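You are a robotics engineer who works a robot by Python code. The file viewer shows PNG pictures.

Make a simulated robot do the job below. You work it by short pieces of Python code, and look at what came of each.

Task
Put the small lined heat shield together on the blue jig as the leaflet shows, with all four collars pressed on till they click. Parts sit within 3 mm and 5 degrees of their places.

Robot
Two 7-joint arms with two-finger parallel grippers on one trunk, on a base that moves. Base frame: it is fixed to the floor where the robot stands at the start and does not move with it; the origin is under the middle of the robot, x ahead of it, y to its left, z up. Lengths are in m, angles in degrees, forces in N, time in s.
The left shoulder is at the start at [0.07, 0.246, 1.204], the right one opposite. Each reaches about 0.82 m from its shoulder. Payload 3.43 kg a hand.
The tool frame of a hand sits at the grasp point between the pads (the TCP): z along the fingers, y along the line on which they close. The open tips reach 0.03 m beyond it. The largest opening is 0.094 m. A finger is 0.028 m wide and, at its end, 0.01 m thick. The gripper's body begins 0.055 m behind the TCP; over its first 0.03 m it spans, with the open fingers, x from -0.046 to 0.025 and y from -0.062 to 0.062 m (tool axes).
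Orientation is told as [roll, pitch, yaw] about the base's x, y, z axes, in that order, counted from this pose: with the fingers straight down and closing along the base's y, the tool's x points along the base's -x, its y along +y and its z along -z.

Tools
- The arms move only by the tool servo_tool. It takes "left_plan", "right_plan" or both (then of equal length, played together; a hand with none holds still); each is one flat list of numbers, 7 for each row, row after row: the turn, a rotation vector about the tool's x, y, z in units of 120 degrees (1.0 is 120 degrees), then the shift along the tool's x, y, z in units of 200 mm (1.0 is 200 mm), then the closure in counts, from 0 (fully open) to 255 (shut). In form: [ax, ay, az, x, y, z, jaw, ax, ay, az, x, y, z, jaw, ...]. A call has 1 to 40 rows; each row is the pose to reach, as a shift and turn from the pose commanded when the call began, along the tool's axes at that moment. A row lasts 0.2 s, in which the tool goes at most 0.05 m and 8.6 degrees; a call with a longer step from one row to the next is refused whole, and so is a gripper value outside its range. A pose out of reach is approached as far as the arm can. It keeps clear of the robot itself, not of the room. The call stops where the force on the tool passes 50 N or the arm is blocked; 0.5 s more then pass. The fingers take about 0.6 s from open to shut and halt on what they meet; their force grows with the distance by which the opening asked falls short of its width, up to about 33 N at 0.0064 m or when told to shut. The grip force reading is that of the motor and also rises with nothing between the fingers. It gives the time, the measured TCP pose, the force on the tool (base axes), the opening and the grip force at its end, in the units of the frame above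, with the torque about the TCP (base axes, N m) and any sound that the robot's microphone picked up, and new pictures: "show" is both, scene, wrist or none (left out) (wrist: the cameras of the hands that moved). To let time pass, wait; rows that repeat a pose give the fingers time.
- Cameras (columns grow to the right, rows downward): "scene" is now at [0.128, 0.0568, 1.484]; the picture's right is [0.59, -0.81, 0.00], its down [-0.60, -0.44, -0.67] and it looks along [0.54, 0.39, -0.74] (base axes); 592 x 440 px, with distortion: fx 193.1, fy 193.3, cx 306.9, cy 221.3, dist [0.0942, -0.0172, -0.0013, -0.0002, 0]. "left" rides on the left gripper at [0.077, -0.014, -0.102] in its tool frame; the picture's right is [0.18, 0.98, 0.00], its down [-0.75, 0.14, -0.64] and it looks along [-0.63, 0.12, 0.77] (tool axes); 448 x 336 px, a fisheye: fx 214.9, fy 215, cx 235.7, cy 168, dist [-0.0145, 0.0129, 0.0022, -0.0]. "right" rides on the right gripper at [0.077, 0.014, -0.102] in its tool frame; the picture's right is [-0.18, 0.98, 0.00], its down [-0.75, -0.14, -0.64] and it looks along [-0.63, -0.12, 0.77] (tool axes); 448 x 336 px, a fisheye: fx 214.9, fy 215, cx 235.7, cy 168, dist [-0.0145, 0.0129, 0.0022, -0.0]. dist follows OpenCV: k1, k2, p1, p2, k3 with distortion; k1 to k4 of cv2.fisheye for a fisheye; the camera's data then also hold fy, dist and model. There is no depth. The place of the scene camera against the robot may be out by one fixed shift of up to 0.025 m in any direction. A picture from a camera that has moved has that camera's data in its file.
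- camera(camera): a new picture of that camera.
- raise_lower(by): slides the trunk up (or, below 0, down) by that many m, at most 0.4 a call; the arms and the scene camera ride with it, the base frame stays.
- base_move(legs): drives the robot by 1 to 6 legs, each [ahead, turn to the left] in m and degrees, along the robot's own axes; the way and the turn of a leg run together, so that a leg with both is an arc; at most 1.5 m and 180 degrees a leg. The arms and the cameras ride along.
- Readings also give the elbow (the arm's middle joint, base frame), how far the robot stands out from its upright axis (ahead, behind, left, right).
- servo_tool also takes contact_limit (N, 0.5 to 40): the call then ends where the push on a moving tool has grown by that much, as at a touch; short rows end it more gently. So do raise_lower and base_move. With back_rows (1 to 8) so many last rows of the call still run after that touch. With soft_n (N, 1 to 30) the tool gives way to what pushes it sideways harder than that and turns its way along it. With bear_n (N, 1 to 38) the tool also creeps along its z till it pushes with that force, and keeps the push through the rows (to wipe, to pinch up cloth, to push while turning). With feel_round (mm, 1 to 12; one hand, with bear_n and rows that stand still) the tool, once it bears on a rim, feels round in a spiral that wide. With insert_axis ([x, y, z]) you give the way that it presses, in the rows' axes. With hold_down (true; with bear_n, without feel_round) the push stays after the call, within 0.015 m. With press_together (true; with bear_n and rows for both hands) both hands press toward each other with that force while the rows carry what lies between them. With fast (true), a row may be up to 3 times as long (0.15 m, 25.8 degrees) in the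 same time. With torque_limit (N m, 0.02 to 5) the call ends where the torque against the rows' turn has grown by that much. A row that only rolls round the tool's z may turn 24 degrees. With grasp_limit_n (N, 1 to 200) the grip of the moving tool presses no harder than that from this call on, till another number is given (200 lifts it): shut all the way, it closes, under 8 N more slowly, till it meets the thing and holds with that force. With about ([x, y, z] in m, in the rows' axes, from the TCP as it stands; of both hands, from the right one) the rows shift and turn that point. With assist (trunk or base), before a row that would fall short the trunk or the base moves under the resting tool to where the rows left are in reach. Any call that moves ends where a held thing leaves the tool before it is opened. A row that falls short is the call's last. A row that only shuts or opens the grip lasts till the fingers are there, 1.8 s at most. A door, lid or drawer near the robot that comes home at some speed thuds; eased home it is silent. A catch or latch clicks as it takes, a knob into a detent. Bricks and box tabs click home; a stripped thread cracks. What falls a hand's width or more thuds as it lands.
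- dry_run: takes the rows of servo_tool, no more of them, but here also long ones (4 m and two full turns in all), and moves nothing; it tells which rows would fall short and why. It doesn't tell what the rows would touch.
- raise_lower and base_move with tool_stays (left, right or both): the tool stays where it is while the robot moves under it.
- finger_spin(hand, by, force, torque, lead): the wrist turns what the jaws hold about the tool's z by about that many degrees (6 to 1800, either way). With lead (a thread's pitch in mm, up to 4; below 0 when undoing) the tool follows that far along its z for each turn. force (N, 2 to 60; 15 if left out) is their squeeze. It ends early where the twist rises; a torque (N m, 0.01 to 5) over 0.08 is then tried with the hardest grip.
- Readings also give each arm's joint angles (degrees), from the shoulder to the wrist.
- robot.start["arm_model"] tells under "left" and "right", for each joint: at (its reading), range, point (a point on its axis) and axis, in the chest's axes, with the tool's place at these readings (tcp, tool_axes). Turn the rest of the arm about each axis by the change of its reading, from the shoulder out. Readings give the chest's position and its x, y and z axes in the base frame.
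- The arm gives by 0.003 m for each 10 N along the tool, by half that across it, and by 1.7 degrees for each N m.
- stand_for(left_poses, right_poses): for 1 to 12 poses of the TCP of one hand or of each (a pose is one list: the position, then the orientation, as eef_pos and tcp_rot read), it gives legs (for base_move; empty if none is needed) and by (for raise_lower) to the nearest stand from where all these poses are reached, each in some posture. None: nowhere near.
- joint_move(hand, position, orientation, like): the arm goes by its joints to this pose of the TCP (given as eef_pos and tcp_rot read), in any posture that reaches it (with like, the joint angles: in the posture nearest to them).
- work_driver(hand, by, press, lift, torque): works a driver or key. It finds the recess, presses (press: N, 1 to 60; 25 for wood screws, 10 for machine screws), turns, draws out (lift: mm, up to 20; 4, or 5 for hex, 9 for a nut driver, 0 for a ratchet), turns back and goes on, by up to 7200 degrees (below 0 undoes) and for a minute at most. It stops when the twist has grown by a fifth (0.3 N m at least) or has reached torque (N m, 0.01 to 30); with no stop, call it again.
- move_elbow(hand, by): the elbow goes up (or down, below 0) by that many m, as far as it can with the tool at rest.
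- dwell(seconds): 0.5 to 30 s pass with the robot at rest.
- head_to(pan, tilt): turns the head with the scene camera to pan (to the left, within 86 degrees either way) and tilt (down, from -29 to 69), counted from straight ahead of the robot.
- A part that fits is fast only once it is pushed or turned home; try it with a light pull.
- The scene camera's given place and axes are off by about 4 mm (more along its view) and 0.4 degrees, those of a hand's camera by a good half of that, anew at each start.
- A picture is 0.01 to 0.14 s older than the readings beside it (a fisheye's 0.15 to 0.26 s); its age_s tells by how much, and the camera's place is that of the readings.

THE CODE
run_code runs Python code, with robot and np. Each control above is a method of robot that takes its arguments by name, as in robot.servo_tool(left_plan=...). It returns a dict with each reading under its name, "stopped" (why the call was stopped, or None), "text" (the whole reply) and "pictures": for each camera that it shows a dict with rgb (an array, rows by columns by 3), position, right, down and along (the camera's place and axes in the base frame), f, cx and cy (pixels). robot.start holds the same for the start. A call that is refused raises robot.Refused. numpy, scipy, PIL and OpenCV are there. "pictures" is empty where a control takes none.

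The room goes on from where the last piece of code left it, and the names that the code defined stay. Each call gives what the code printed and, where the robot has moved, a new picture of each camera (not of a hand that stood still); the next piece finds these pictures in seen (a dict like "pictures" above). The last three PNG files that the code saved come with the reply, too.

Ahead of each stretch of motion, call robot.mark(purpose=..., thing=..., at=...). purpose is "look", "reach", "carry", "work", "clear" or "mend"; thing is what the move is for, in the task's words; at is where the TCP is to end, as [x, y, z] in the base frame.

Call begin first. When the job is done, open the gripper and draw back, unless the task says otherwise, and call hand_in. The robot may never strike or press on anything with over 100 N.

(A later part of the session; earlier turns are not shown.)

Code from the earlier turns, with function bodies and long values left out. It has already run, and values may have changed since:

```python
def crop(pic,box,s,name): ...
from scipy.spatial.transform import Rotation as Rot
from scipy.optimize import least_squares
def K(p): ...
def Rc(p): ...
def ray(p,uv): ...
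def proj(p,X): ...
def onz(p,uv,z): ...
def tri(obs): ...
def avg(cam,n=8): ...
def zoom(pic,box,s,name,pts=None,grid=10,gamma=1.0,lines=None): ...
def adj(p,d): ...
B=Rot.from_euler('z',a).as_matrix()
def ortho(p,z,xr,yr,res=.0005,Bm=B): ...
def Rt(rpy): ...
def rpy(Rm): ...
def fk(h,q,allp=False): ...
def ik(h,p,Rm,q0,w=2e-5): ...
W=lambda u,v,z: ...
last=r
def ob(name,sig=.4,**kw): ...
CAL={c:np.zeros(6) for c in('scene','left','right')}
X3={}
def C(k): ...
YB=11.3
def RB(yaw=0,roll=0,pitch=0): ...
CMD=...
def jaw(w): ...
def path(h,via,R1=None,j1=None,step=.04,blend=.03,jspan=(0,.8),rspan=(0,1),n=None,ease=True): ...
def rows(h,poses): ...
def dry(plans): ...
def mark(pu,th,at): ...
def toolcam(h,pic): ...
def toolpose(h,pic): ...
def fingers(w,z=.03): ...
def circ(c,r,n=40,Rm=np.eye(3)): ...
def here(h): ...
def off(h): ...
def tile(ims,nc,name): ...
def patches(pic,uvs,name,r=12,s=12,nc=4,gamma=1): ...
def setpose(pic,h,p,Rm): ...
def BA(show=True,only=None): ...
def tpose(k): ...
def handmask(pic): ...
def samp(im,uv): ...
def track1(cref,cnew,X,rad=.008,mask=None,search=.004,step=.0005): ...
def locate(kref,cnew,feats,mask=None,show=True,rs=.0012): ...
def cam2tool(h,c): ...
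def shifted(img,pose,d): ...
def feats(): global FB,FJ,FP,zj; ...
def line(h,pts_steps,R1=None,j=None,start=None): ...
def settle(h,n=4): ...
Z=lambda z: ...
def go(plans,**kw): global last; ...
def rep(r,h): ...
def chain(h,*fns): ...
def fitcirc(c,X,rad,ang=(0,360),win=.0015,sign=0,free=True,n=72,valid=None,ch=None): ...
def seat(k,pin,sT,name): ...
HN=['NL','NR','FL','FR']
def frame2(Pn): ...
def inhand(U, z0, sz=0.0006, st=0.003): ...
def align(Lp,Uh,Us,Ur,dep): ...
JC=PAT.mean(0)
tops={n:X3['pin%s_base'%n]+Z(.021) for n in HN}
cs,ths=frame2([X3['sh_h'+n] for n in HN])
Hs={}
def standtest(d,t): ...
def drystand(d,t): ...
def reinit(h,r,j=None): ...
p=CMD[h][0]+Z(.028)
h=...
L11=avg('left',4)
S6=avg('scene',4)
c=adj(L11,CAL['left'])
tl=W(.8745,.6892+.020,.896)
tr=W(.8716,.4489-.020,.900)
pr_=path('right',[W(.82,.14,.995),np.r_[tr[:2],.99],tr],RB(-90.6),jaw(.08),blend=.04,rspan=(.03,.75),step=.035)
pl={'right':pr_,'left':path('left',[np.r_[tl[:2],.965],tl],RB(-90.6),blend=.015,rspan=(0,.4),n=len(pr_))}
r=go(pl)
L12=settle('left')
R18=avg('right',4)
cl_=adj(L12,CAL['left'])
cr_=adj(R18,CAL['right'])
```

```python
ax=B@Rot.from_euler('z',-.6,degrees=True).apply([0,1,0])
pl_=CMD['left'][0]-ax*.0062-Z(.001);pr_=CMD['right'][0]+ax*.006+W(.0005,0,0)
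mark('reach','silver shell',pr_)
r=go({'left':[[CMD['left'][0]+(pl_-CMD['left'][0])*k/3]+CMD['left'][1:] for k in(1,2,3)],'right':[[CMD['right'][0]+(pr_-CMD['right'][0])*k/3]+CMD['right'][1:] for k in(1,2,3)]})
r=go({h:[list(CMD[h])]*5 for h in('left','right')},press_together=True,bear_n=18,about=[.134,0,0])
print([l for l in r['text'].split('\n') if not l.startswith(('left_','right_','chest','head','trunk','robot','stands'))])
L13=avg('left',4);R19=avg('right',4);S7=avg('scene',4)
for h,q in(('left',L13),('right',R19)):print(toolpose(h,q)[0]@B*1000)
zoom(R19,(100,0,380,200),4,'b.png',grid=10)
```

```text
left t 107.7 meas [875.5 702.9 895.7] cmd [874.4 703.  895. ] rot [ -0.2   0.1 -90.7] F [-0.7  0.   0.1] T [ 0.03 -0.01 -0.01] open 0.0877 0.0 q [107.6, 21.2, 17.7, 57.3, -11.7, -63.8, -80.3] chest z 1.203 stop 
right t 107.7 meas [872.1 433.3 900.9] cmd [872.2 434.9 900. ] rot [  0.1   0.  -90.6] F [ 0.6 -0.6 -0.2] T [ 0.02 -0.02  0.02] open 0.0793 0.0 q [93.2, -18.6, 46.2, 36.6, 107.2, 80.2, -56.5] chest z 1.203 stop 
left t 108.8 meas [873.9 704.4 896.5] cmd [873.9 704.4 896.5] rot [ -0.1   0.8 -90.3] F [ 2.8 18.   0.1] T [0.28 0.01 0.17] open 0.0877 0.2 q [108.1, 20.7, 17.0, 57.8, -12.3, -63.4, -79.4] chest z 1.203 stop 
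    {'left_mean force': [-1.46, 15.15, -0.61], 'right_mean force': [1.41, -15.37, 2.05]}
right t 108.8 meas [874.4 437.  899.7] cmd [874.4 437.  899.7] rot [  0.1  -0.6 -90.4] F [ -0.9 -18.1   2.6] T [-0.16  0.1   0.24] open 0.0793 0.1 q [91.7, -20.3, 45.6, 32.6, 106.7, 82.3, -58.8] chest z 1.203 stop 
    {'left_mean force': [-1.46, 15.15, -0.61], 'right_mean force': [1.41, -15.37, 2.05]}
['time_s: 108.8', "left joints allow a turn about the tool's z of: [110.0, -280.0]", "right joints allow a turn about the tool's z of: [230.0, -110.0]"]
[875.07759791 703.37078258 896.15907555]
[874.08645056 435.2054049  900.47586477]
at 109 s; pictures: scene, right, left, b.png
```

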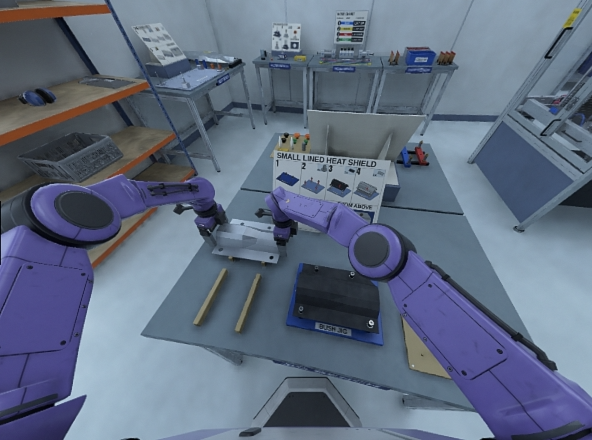

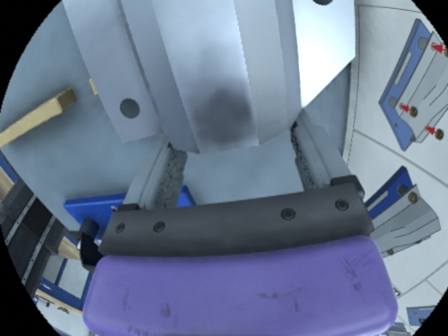

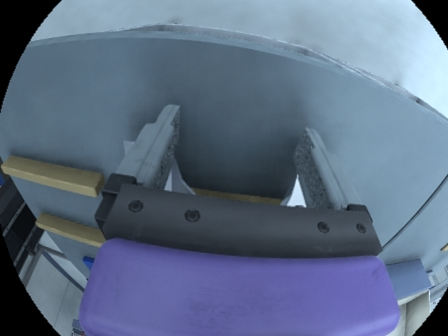

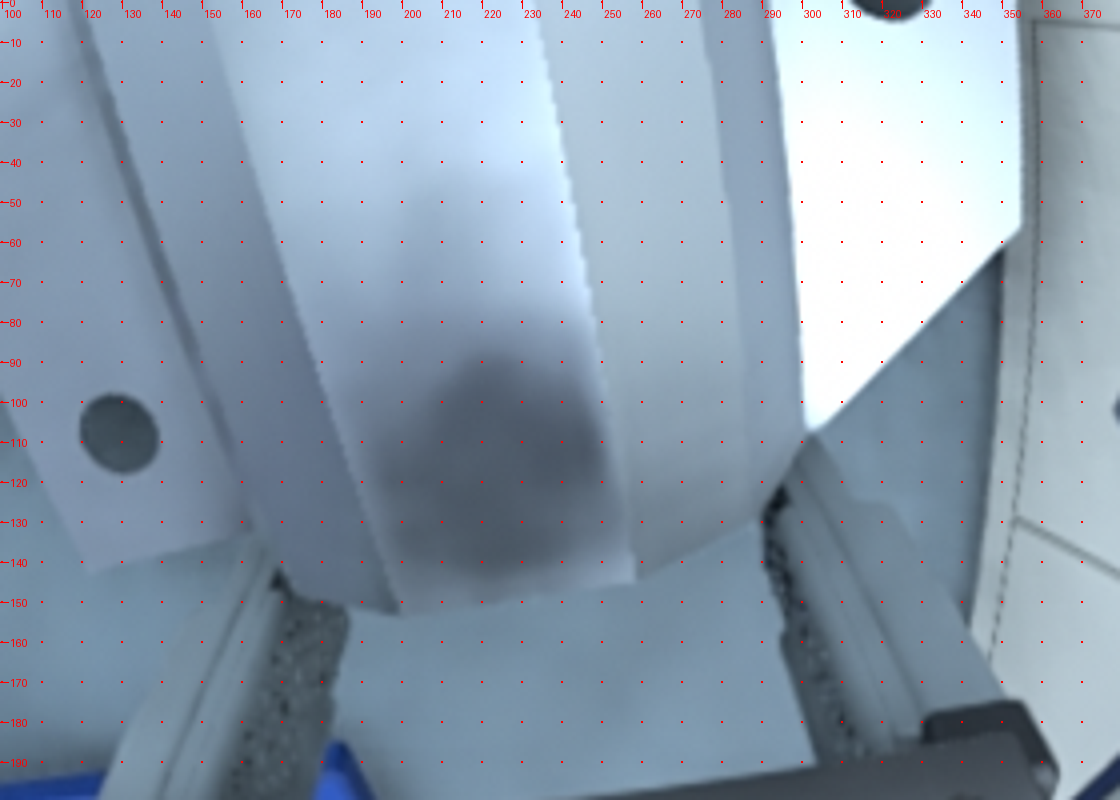

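```python
def both(deltas,yaws=None):
    return {h:[[CMD[h][0]+d,CMD[h][1] if yaws is None else Rot.from_euler('z',yaws[i],degrees=True).as_matrix()@CMD[h][1],CMD[h][2]] for i,d in enumerate(deltas)] for h in('left','right')}
mark('carry','silver shell',W(.7122,.106,.922))
ds=[W(0,0,.002),W(0,0,.005),W(-.0005,-.001,.009),W(-.001,-.002,.012),W(-.001,-.002,.012),W(-.001,-.002,.012)]
r=go(both(ds),press_together=True,bear_n=18,about=[.134,0,0])
L14=avg('left',4);R20=avg('right',4);S8=avg('scene',4)
tile([zoom(q,(100,0,380,170),3,None,grid=20) for q in(R19,R20)]+[zoom(q,(100,80,380,220),3,None,grid=20) for q in(L13,L14)],2,'a.png')
tile([zoom(q,(190,195,310,280),6,None) for q in(S7,S8)],2,'b.png')
```

```text
left t 110.2 meas [873.7 701.6 907. ] cmd [873.7 701.6 907. ] rot [ -0.1   0.8 -90.6] F [ 0.7 16.8 -0.8] T [ 0.23 -0.03  0.04] open 0.0877 0.1 q [110.2, 20.9, 16.7, 59.8, -12.4, -63.6, -78.8] chest z 1.203 stop 
    {'left_mean force': [-2.39, 17.26, -1.05], 'right_mean force': [2.04, -17.41, -0.52]}
right t 110.2 meas [871.9 432.4 910.1] cmd [871.9 432.4 910.1] rot [  0.1  -0.7 -90.5] F [ -0.9 -17.6  -0.2] T [-0.24  0.04  0.13] open 0.0793 0.1 q [94.5, -18.6, 46.5, 37.0, 106.8, 81.8, -56.9] chest z 1.203 stop 
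    {'left_mean force': [-2.39, 17.26, -1.05], 'right_mean force': [2.04, -17.41, -0.52]}
at 110 s; pictures: scene, right, left, a.png, b.png
```

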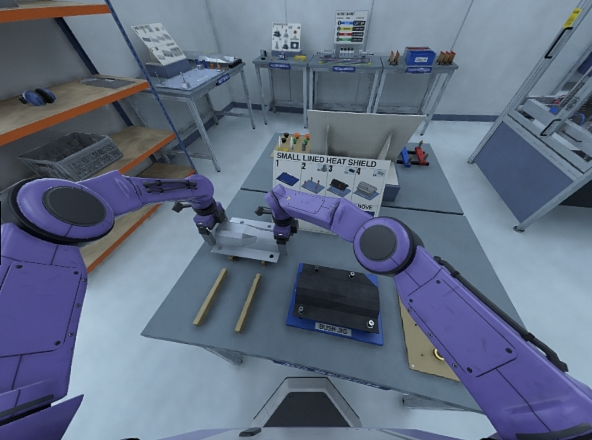

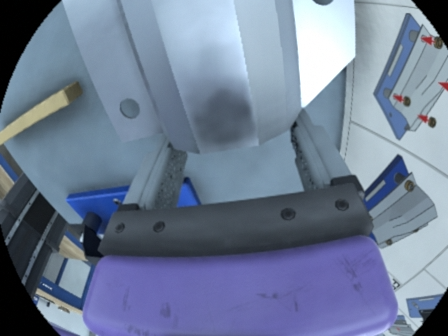

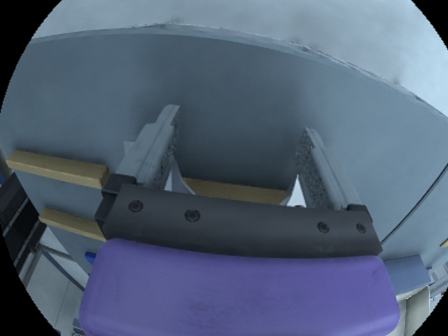

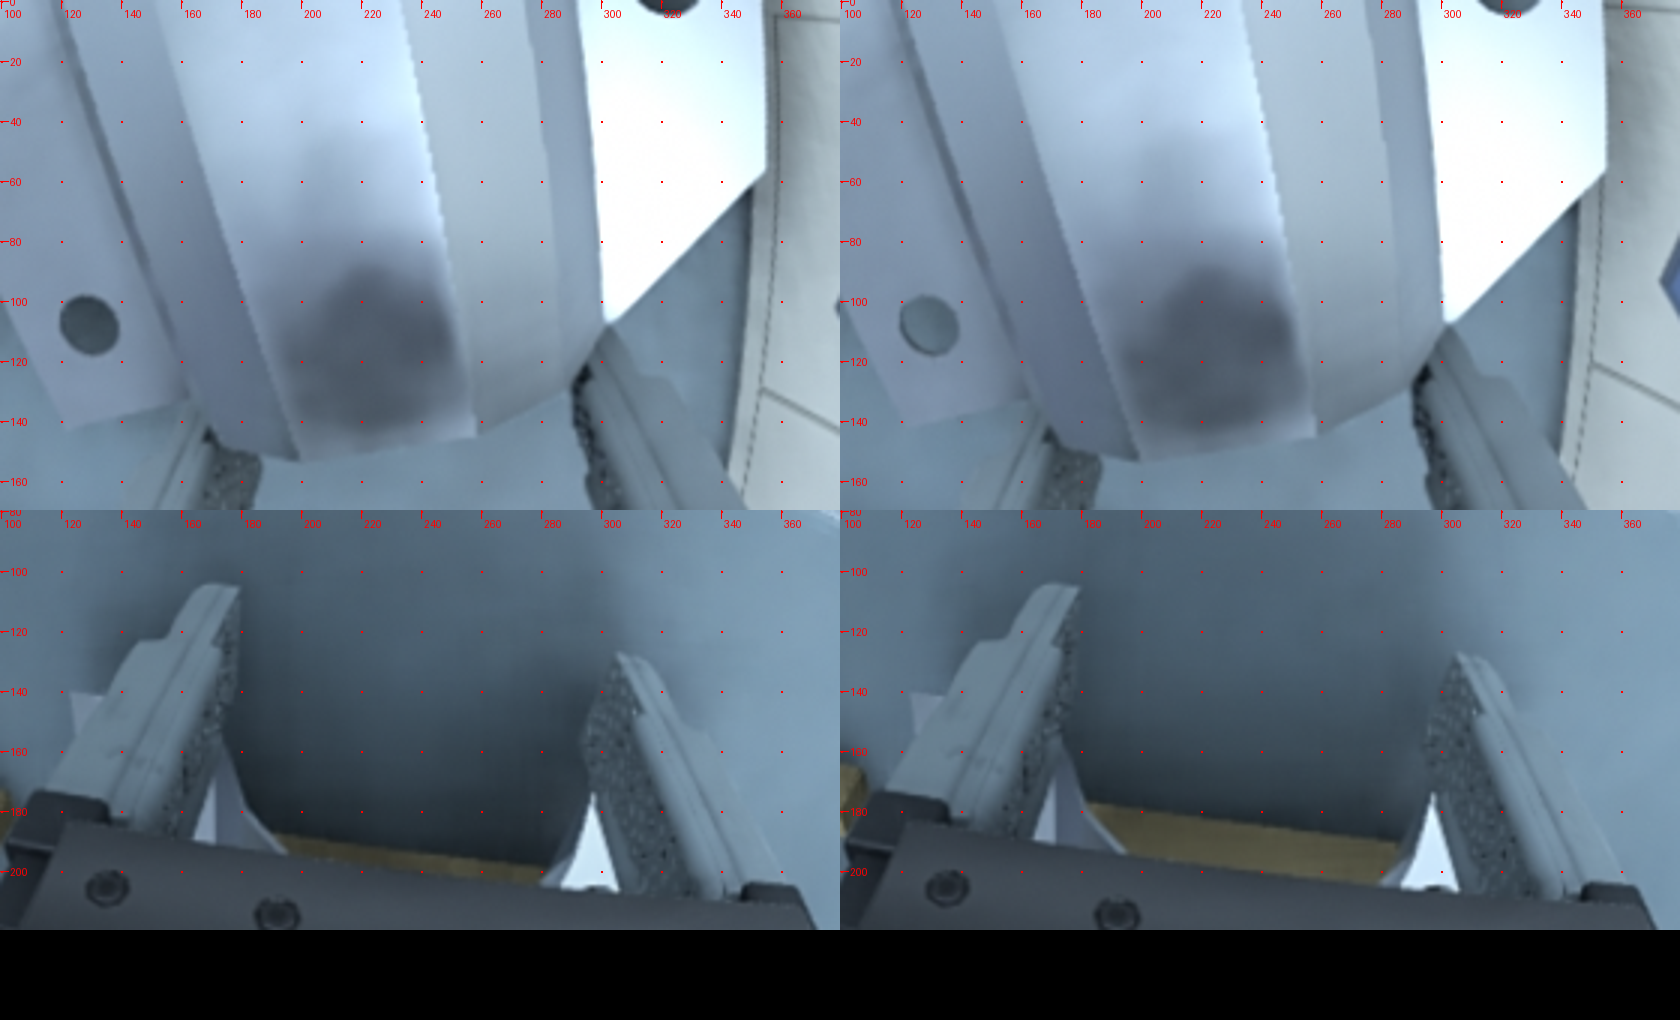

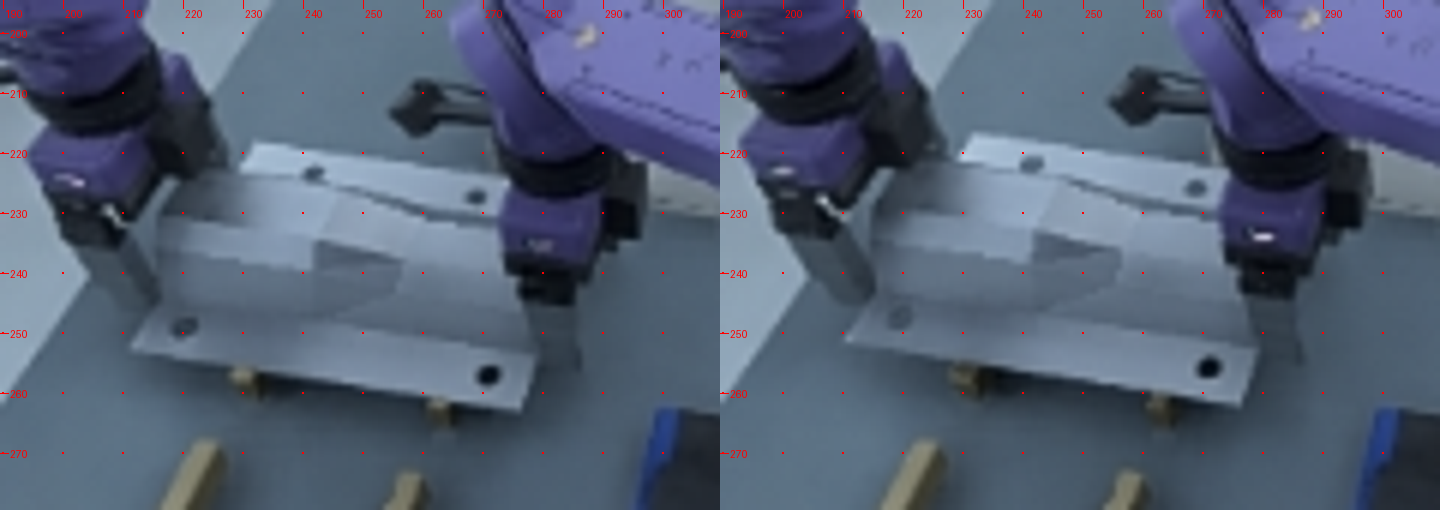

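```python
mid=(CMD['left'][0]+CMD['right'][0])/2;D=W(.7122,.2402,0)-np.r_[mid[:2],0]
p0=CMD['right'][0];pp=path('right',[p0+Z(.076)+D*.03,p0+D+Z(.076),p0+D+Z(.04)],step=.02,blend=.03)
ds=[q[0]-p0 for q in pp];ds+=[ds[-1]]*3;yw=list(np.linspace(0,.5,len(ds)-6))+[.5]*6;print(len(ds))
pl=both(ds,yw);dry(pl)
r=go(pl,press_together=True,bear_n=18,about=[.134,0,0])
L15=avg('left',4);R21=avg('right',4);S9=avg('scene',6)
for h,q in(('left',L15),('right',R21)):print(toolpose(h,q)[0]@B*1000)
tile([zoom(q,(100,0,380,170),3,None,grid=20) for q in(R19,R21)]+[zoom(q,(100,80,380,220),3,None,grid=20) for q in(L13,L15)],2,'a.png')
tile([zoom(q,(275,245,400,355),6,None) for q in(S6,S9)],2,'b.png')
```

```text
33
every row is in reach
left t 116.7 meas [712.2 305.5 955.4] cmd [712.2 305.5 955.4] rot [  0.2   0.  -89.8] F [ 0.4 -0.1 -1. ] T [-0.01 -0.02  0.02] open 0.0877 0.1 q [142.0, -17.1, 35.5, 105.9, -6.8, -40.6, -37.2] chest z 1.2029 stop stopped in row 30 (right hand): the arm was blocked (hand on the other arm); the commanded pose is now the mea
    {'the left upper arm leant on something, up to 35 N': '', 'stops so far': 1}
right t 116.7 meas [712.4 172.6 956.7] cmd [712.4 172.6 956.7] rot [  0.1   0.2 -90.1] F [ 0.4 -0.5  0.3] T [0.02 0.02 0.03] open 0.0793 0.1 q [132.6, 34.6, 36.2, 129.7, 88.7, 58.5, -22.2] chest z 1.2029 stop stopped in row 30 (right hand): the arm was blocked (hand on the other arm); the commanded pose is now the mea
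    {'the left upper arm leant on something, up to 35 N': '', 'stops so far': 1}
[710.68026091 305.18637268 954.21188453]
[711.32728777 171.34517314 957.54885629]
at 117 s; pictures: scene, right, left, a.png, b.png
```

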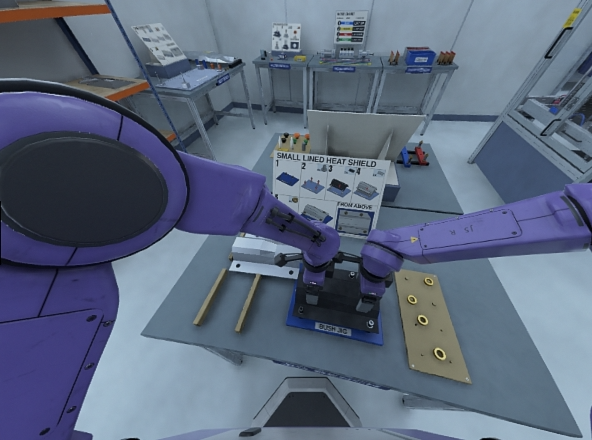

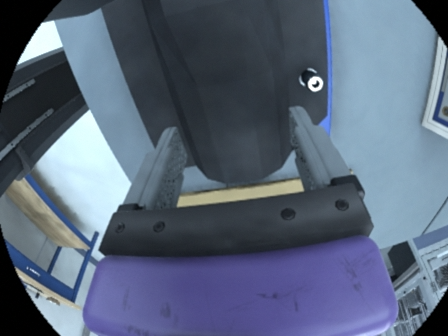

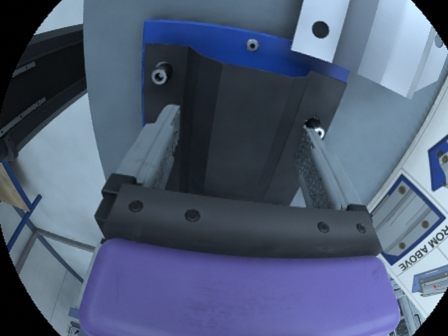

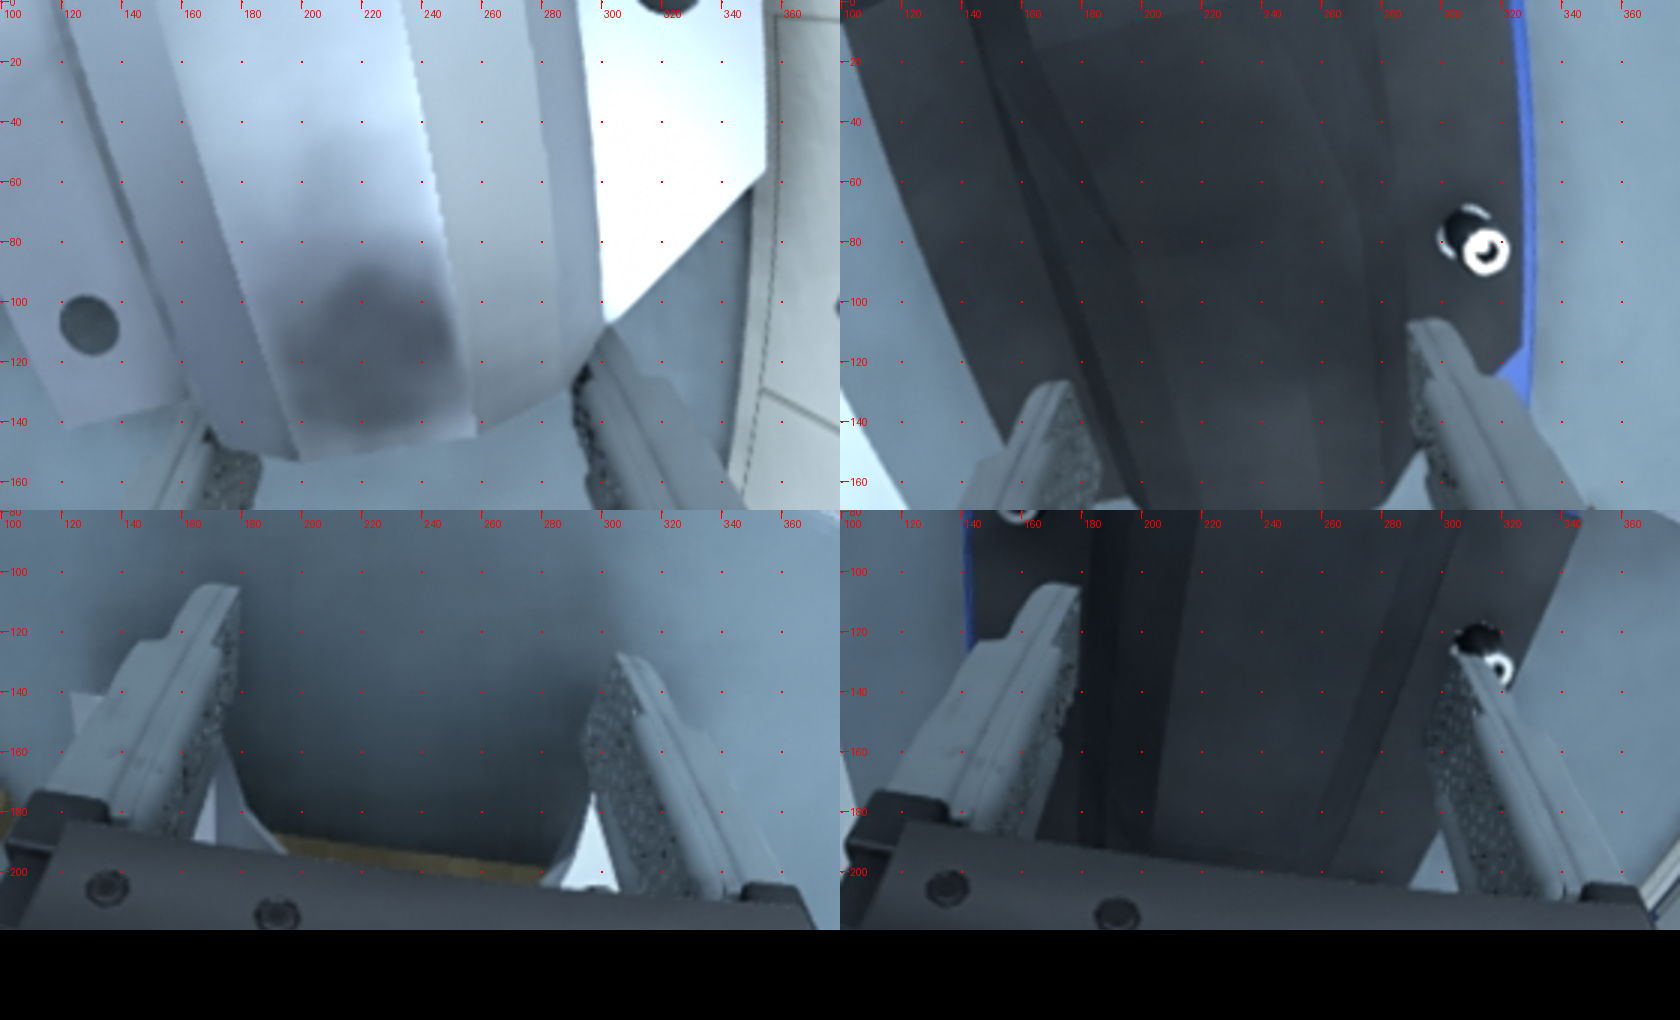

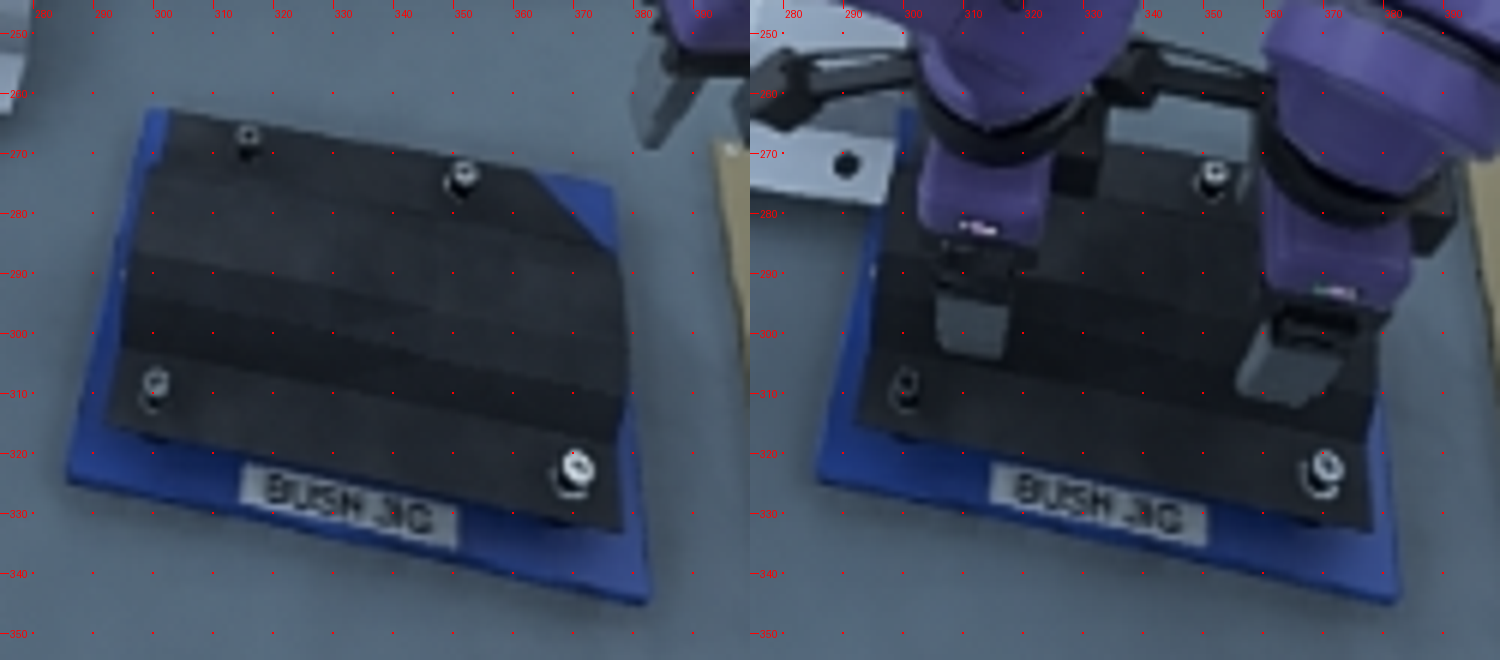

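```python
print(last['text'])
zoom(S9,(205,220,325,300),10,'a.png')
zoom(L15,(270,0,448,130),7,'b.png')
zoom(R21,(0,0,220,130),5,'c.png',grid=20,gamma=.6)
```

```text
time_s: 116.7
left_eef_pos: [0.6385, 0.4391, 0.9554]
left_tcp_rot: [0.2, 0.0, -78.5]
left_wrist_force: [0.4, 0.0, -1.0]
left_wrist_torque: [-0.01, -0.02, 0.02]
left_opening: 0.0877
left_gripper_force: 0.1
left_joint angles: [142.0, -17.1, 35.5, 105.9, -6.8, -40.6, -37.2]
left_elbow: [0.4501, 0.5437, 1.4031]
right_eef_pos: [0.6648, 0.3089, 0.9567]
right_tcp_rot: [0.1, 0.2, -78.8]
right_wrist_force: [0.5, -0.4, 0.3]
right_wrist_torque: [0.02, 0.02, 0.03]
right_opening: 0.0793
right_gripper_force: 0.1
right_joint angles: [132.6, 34.6, 36.2, 129.7, 88.7, 58.5, -22.2]
right_elbow: [0.6542, 0.0442, 1.3567]
left joints allow a turn about the tool's z of: [190.0, 0.0]
right joints allow a turn about the tool's z of: [200.0, -150.0]
the left upper arm leant on something, up to 35 N
trunk travel left (down, up): [-0.784, 0.056]
robot x, y, heading: [0.2623, 0.3138, 21.4]
stands out: [0.457, 0.272, 0.314, 0.473]
chest position: [0.2623, 0.3155, 1.2029]
chest axes: [[0.932, 0.3624, -0.0002], [-0.3624, 0.932, 0.0001], [0.0002, 0.0, 1.0]]
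head pan, tilt: [-0.1, 47.9]
stops so far: 1
stopped in row 30 (right hand): the arm was blocked (hand on the other arm); the commanded pose is now the measured one
at 117 s; pictures: a.png, b.png, c.png
```

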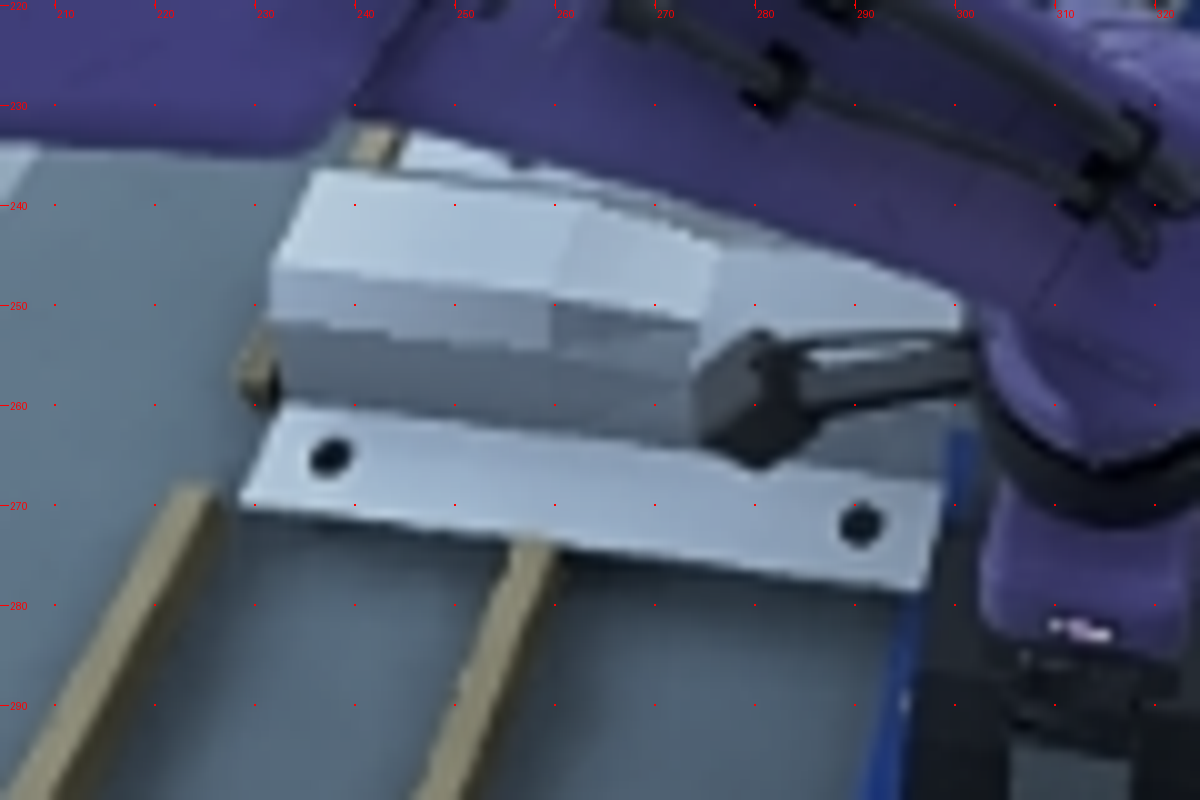

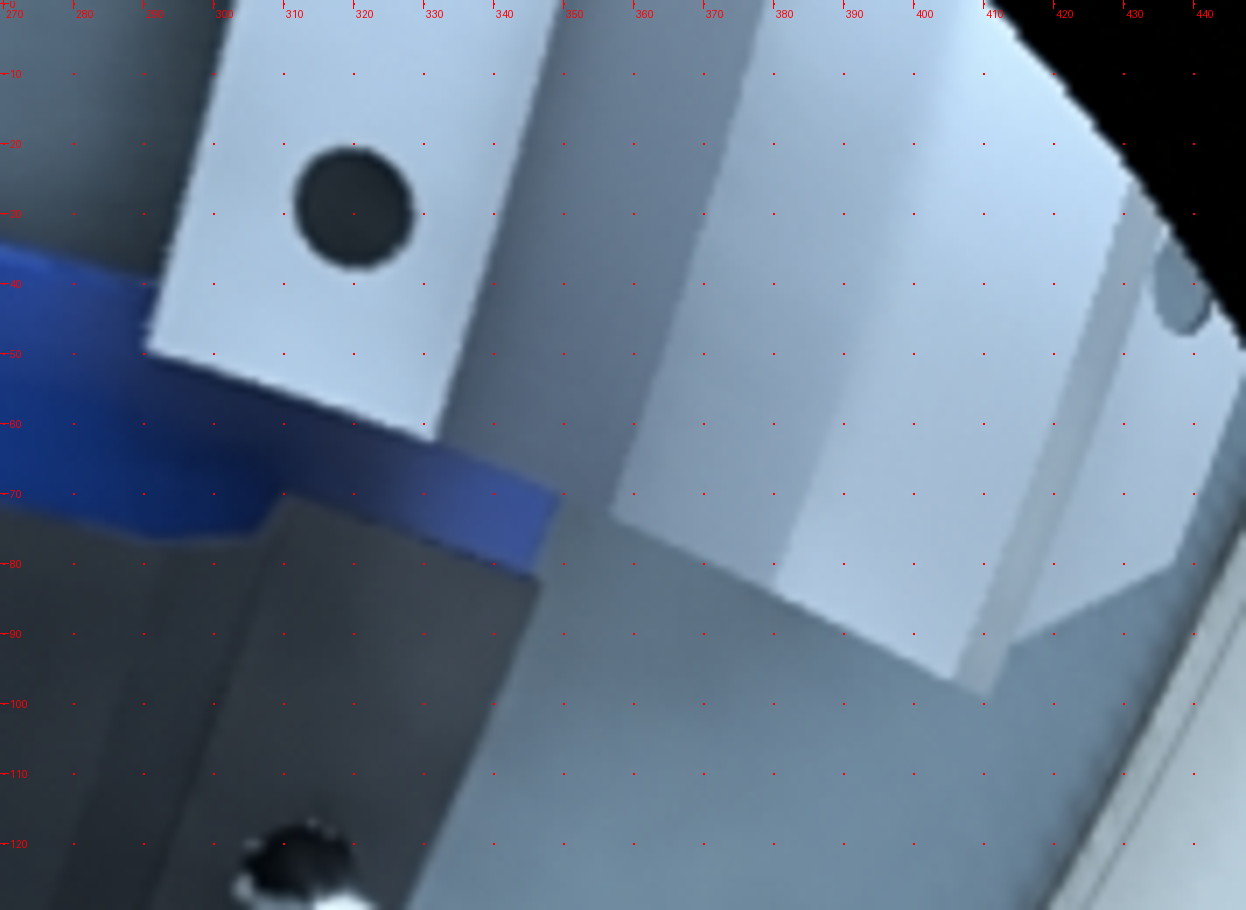

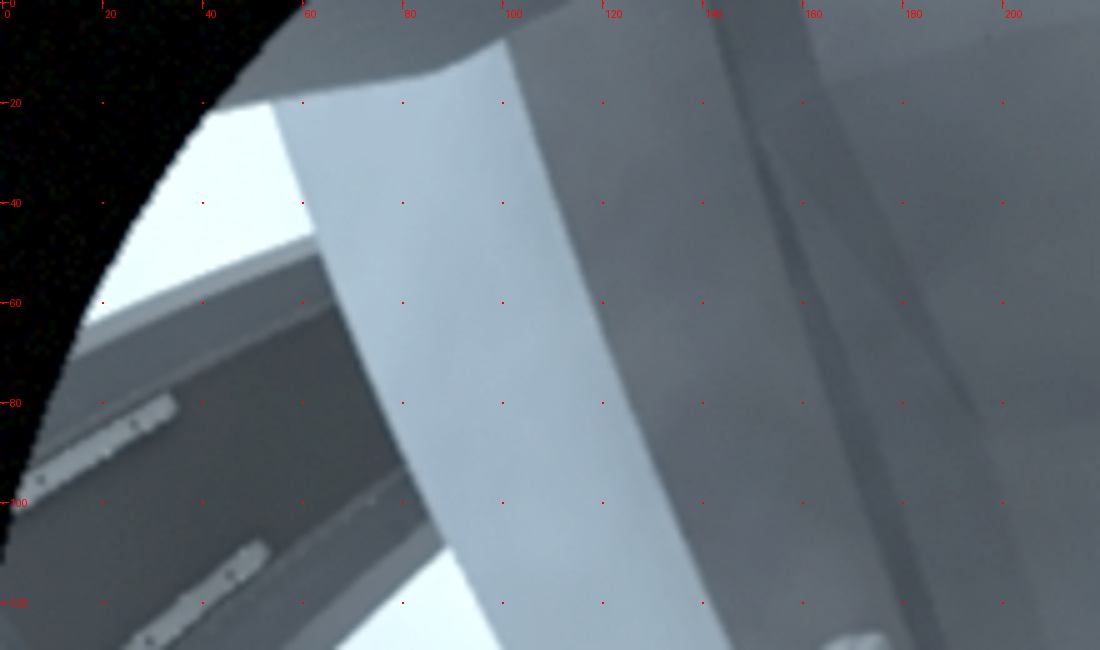

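```python
# shell model: origin at the hole pattern's centre on the flange top, axes of the jig
Rz0=Rot.from_euler('z',np.radians(YB+ths)).as_matrix();o0=B@cs
SM={n[3:]:(X3[n]-o0)@Rz0 for n in X3 if n.startswith('sh_')}
for n in HN: SM['h'+n]=np.r_[((X3['pin%s_base'%n]-JC)@B)[:2],0]
for n in SM:print(n,(SM[n]*1000).round(1),end='; ')
c8=C('L8')
print('\nL8 3L',((onz(c8,(298.8,14.8),.9227)-o0)@Rz0*1000).round(1),'2a',((onz(c8,(212.8,132.3),.9227)-o0)@Rz0*1000).round(1),'3a',((onz(c8,(262.8,140.8),.9227)-o0)@Rz0*1000).round(1))
def shellpose(obs,x0,prior=None):
    def pose(x): return B@x[:3],B@Rot.from_euler('xyz',x[3:]).as_matrix()
    def f(x):
        o,Rm=pose(x);e=[(proj(c,o+Rm@SM[n])-u)/s for c,n,u,s in obs]
        return np.concatenate(e+([prior(x)] if prior else []))
    r=least_squares(f,x0,x_scale=.001,loss='soft_l1',f_scale=2);sd=np.sqrt(np.diag(np.linalg.inv(r.jac.T@r.jac)))
    print('shell',(r.x[:3]*1000).round(1),np.degrees(r.x[3:]).round(2),'sd',(sd[:3]*1000).round(1),np.degrees(sd[3:]).round(2),'res',r.fun.round(1));return pose(r.x)
cS=adj(S9,CAL['scene']);cL=adj(L15,CAL['left'])
print('check',proj(cS,tops['NL']),proj(cS,tops['NR']),proj(cS,tops['FR']),proj(cL,tops['NL']),proj(cL,X3['screwL']))
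obs=[(cS,n,u,.4) for n,u in dict(hNL=(237.6,265),hNR=(290.5,271.9),cNL=(228.4,269.6),cNR=(296.5,278.6),fL=(232.6,259.6),fR=(298.8,267.7)).items()]+[(cS,n,u,.5) for n,u in {'2L':(231.6,245.8),'3L':(236,236.5),'1L':(231.6,251.5)}.items()]
obs+=[(cL,n,u,1.) for n,u in {'hNR':(320,29.2),'cNR':(290,49.7),'fR':(331.8,62.8),'1R':(356.4,73),'2R':(380,84.2),'3R':(405.7,97),'cFR':(437.3,80.2)}.items()]
so,sR=shellpose(obs,np.r_[.835,.5,.875,0,0,0])
for n in('cNL','cFL','cNR','cFR','2L','3L'):print(n,((so+sR@SM[n])@B*1000).round(1))
for u in((230,254.5),(242.3,232.5),(224,268.5),(257.7,274)):print('rest',(onz(cS,u,.873)@B*1000).round(0))
c6=adj(S6,CAL['scene'])
for u in((141,335),(246,188)):print('table corner',(onz(c6,u,.85)@B*1000).round(0))
for u in((82,286),(152,183)):print('rack foot',(onz(c6 if u[0]==82 else C('S1'),u,0)@B*1000).round(0))
zoom(S9,(270,215,420,325),8,'a.png')
```

```text
cNR [ -86.4 -127.1    0. ]; hNR [ -65.8 -100.8    0. ]; cNL [-86.3 113.3   0.2]; hNL [-65.9  88.5   0. ]; hFR [ 65.8 -51.5   0. ]; hFL [66.  63.8  0. ]; fR [ -46.9 -126.3    0.3]; fL [-47.9 114.4  -0.3]; 1R [ -33.6 -125.6   23.4]; 1L [-33.8 113.8  32. ]; 2R [ -16.1 -126.5   33.7]; 2L [-21.  113.   47.6]; 3R [  16.6 -126.5   34.6]; 3L [ 19.5 113.9  47.7]; farR [  48.5 -124.7   -0.8]; cFL [ 84.7 114.8   0.4]; cFR [ 86.2 -92.1   0.2]; 2a [-21.   12.1  47. ]; 2b [-15.5 -33.9  31.8]; 
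L8 3L [ 20.  113.6  47.6] 2a [-19.9  14.   47.6] 3a [20.6 13.6 47.6]
check [300.55813225 308.01820754] [370.28717096 321.82526044] [351.65957532 273.07285664] [159.2116202   73.57884493] [252.79389166  42.0873425 ]
shell [827.1 492.2 876. ] [-2.31 -2.29  0.32] sd [0.7 0.4 0.9] [0.52 0.69 0.27] res [ 0.   0.2  1.   0.4 -0.6  0.1  2.   1.1  0.3  0.   1.5  0.4  0.3  0.1  0.6 -0.4 -0.2 -0.2  0.5 -1.3 -0.5 -0.2  0.5 -0.6  0.8 -0.6 -0.3  0.   0.8
  0.6 -0.1 -0.3]
cNL [740.3 604.9 868.2]
cFL [911.2 607.3 875.2]
cNR [741.3 364.7 877.7]
cFR [913.6 400.7 883.3]
2L [803.7 606.9 918.1]
3L [844.2 608.  919.8]
rest [795. 623. 873.]
rest [898. 620. 873.]
rest [740. 618. 873.]
rest [739. 500. 873.]
table corner [532. 755. 850.]
table corner [1192.  726.  850.]
rack foot [ 853. 2023.    0.]
rack foot [2337. 2056.    0.]
at 117 s; pictures: a.png
```

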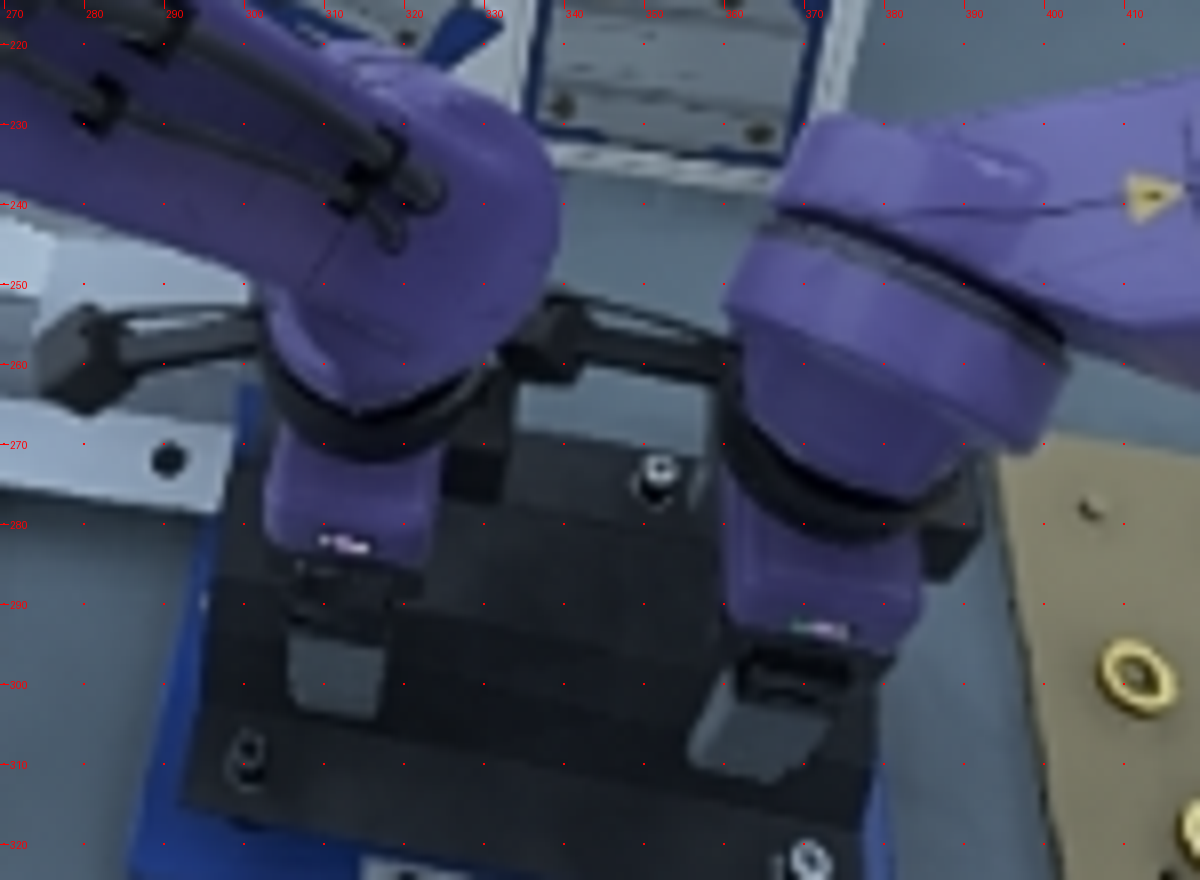

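```python
for h in('left','right'): reinit(h,last)
Rnear=B@np.array([[-1,0,0],[0,0,-1],[0,-1,0]]).T*1.;Rfar=B@np.array([[1,0,0],[0,0,1],[0,-1,0]]).T*1.
print(np.linalg.det(Rnear),np.linalg.det(Rfar))
ch=np.array(last['chest position']);CA=np.array(last['chest axes']).T
def sim(h,poses,q=None,dz=0,every=3):
    q=np.array(last[h+'_joint angles']) if q is None else q
    for i,(p,Rm,j) in enumerate(poses):
        q,e=ik(h,CA.T@(p-ch-Z(dz)),CA.T@Rm,q)
        if i%every==0 or i==len(poses)-1:
            ps=fk(h,q,1)[2];print(i,(p@B).round(3),q.round(0),round(e,4),'elbow',((CA@ps[3]+ch+Z(dz))@B).round(2),'wrist',((CA@ps[5]+ch+Z(dz))@B).round(2))
h='left';p=CMD[h][0]
for Rg in(Rnear,Rfar):
    pl=chain(h,lambda:path(h,[p+W(0,.02,.05),W(.80,.63,1.0),W(.825,.67,.97)],Rg,jaw(.03),rspan=(.1,.95)),lambda:line(h,[(W(.825,.67,.92),.05),(W(.825,.622,.92),.05),(W(.825,.622,1.),.05),(W(.712,.377,1.),.07),(W(.712,.377,.95),.05),(W(.712,.43,.95),.06)]))
    print(len(pl));sim(h,pl);dry({h:pl})
```

```text
left [711.4 305.3 954.8] [  0.19   0.01 -89.9 ]
right [711.9 172.  957.1] [  0.16   0.21 -90.09]
0.9999999999999999 0.9999999999999999
34
0 [0.711 0.306 0.957] [142. -17.  36. 106.  -7. -41. -37.] 0.0 elbow [0.54 0.44 1.4 ] wrist [0.71 0.31 1.15]
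3 [0.711 0.317 0.984] [146. -13.  37. 108.  -6. -44. -37.] 0.0 elbow [0.53 0.46 1.42] wrist [0.71 0.32 1.17]
6 [0.724 0.369 1.004] [140.   3.  32. 107.   2. -54. -41.] 0.0 elbow [0.55 0.55 1.41] wrist [0.75 0.4  1.19]
9 [0.744 0.436 1.003] [131.  19.  27.  98.  13. -69. -42.] 0.0 elbow [0.56 0.63 1.36] wrist [0.8  0.52 1.16]
12 [0.763 0.503 1.002] [120.  30.  26.  84.  28. -88. -35.] 0.0 elbow [0.55 0.69 1.31] wrist [0.83 0.64 1.12]
15 [0.783 0.57  1.001] [ 107.   37.   30.   67.   47. -110.  -19.] 0.0 elbow [0.55 0.71 1.25] wrist [0.83 0.74 1.07]
18 [0.804 0.634 0.994] [  90.   40.   41.   46.   70. -131.    7.] 0.0 elbow [0.55 0.72 1.18] wrist [0.82 0.82 1.01]
21 [0.822 0.664 0.974] [  69.   30.   66.   12.   89. -161.   44.] 0.002 elbow [0.56 0.67 1.1 ] wrist [0.82 0.85 0.98]
24 [0.825 0.67  0.92 ] [  65.   29.   61.   11.   83. -150.   29.] 0.0229 elbow [0.56 0.67 1.08] wrist [0.8  0.85 0.93]
27 [0.825 0.622 1.   ] [  85.   40.   50.   44.   69. -127.   12.] 0.0 elbow [0.55 0.72 1.16] wrist [0.83 0.81 1.  ]
30 [0.74  0.438 1.   ] [102.  47.  39.  97.  52. -77. -27.] 0.0 elbow [0.52 0.74 1.22] wrist [0.74 0.63 1.  ]
33 [0.712 0.43  0.95 ] [ 95.  46.  38.  97.  51. -76. -35.] 0.0 elbow [0.52 0.74 1.2 ] wrist [0.71 0.62 0.95]
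left hand would fall short: row 22, 23, 24, 25, 26 (row 22: the arm is stretched; short by 0.005 m and 0.0 degrees; another posture of the arm reaches the last pose; with assist the robot looks for a place from which the rows are in reach)
34
0 [0.711 0.306 0.957] [142. -17.  36. 106.  -7. -41. -37.] 0.0 elbow [0.54 0.44 1.4 ] wrist [0.71 0.31 1.15]
3 [0.711 0.317 0.984] [146. -13.  37. 108.  -6. -44. -37.] 0.0 elbow [0.53 0.46 1.42] wrist [0.71 0.32 1.17]
6 [0.724 0.369 1.004] [148.   3.  32. 120. -20. -28. -55.] 0.0 elbow [0.52 0.54 1.44] wrist [0.69 0.4  1.19]
9 [0.744 0.436 1.003] [141.  33.  26. 125. -38. -18. -82.] 0.0 elbow [0.49 0.69 1.38] wrist [0.69 0.52 1.16]
12 [0.763 0.503 1.002] [ 119.   66.   43.  115.  -27.  -35. -124.] 0.0 elbow [0.43 0.79 1.25] wrist [0.7  0.64 1.12]
15 [0.783 0.57  1.001] [  97.   68.   60.   94.    9.  -64. -162.] 0.0 elbow [0.43 0.79 1.2 ] wrist [0.73 0.74 1.07]
18 [0.804 0.634 0.994] [  80.   54.   70.   59.   38. -107. -168.] 0.0 elbow [0.49 0.76 1.16] wrist [0.79 0.82 1.01]
21 [0.822 0.664 0.974] [  67.   30.   87.   11.   69. -161. -134.] 0.0019 elbow [0.56 0.67 1.1 ] wrist [0.82 0.85 0.98]
24 [0.825 0.67  0.92 ] [  63.   30.   83.   11.   62. -150. -149.] 0.0228 elbow [0.56 0.67 1.08] wrist [0.8  0.85 0.93]
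27 [0.825 0.622 1.   ] [  74.   44.   78.   44.   48. -124. -162.] 0.0 elbow [0.53 0.73 1.13] wrist [0.82 0.81 1.  ]
30 [0.74  0.438 1.   ] [  39.   55.  122.   97.   -3.  -75. -169.] 0.0 elbow [0.44 0.75 1.07] wrist [0.74 0.63 1.  ]
33 [0.712 0.43  0.95 ] [  23.   50.  133.   97.  -12.  -78. -169.] 0.0 elbow [0.41 0.74 1.03] wrist [0.71 0.62 0.95]
left hand would fall short: row 22, 23, 24, 25, 26 (row 22: the arm is stretched; short by 0.005 m and 0.0 degrees; another posture of the arm reaches the last pose; with assist the robot looks for a place from which the rows are in reach)
at 117 s; pictures: scene
```

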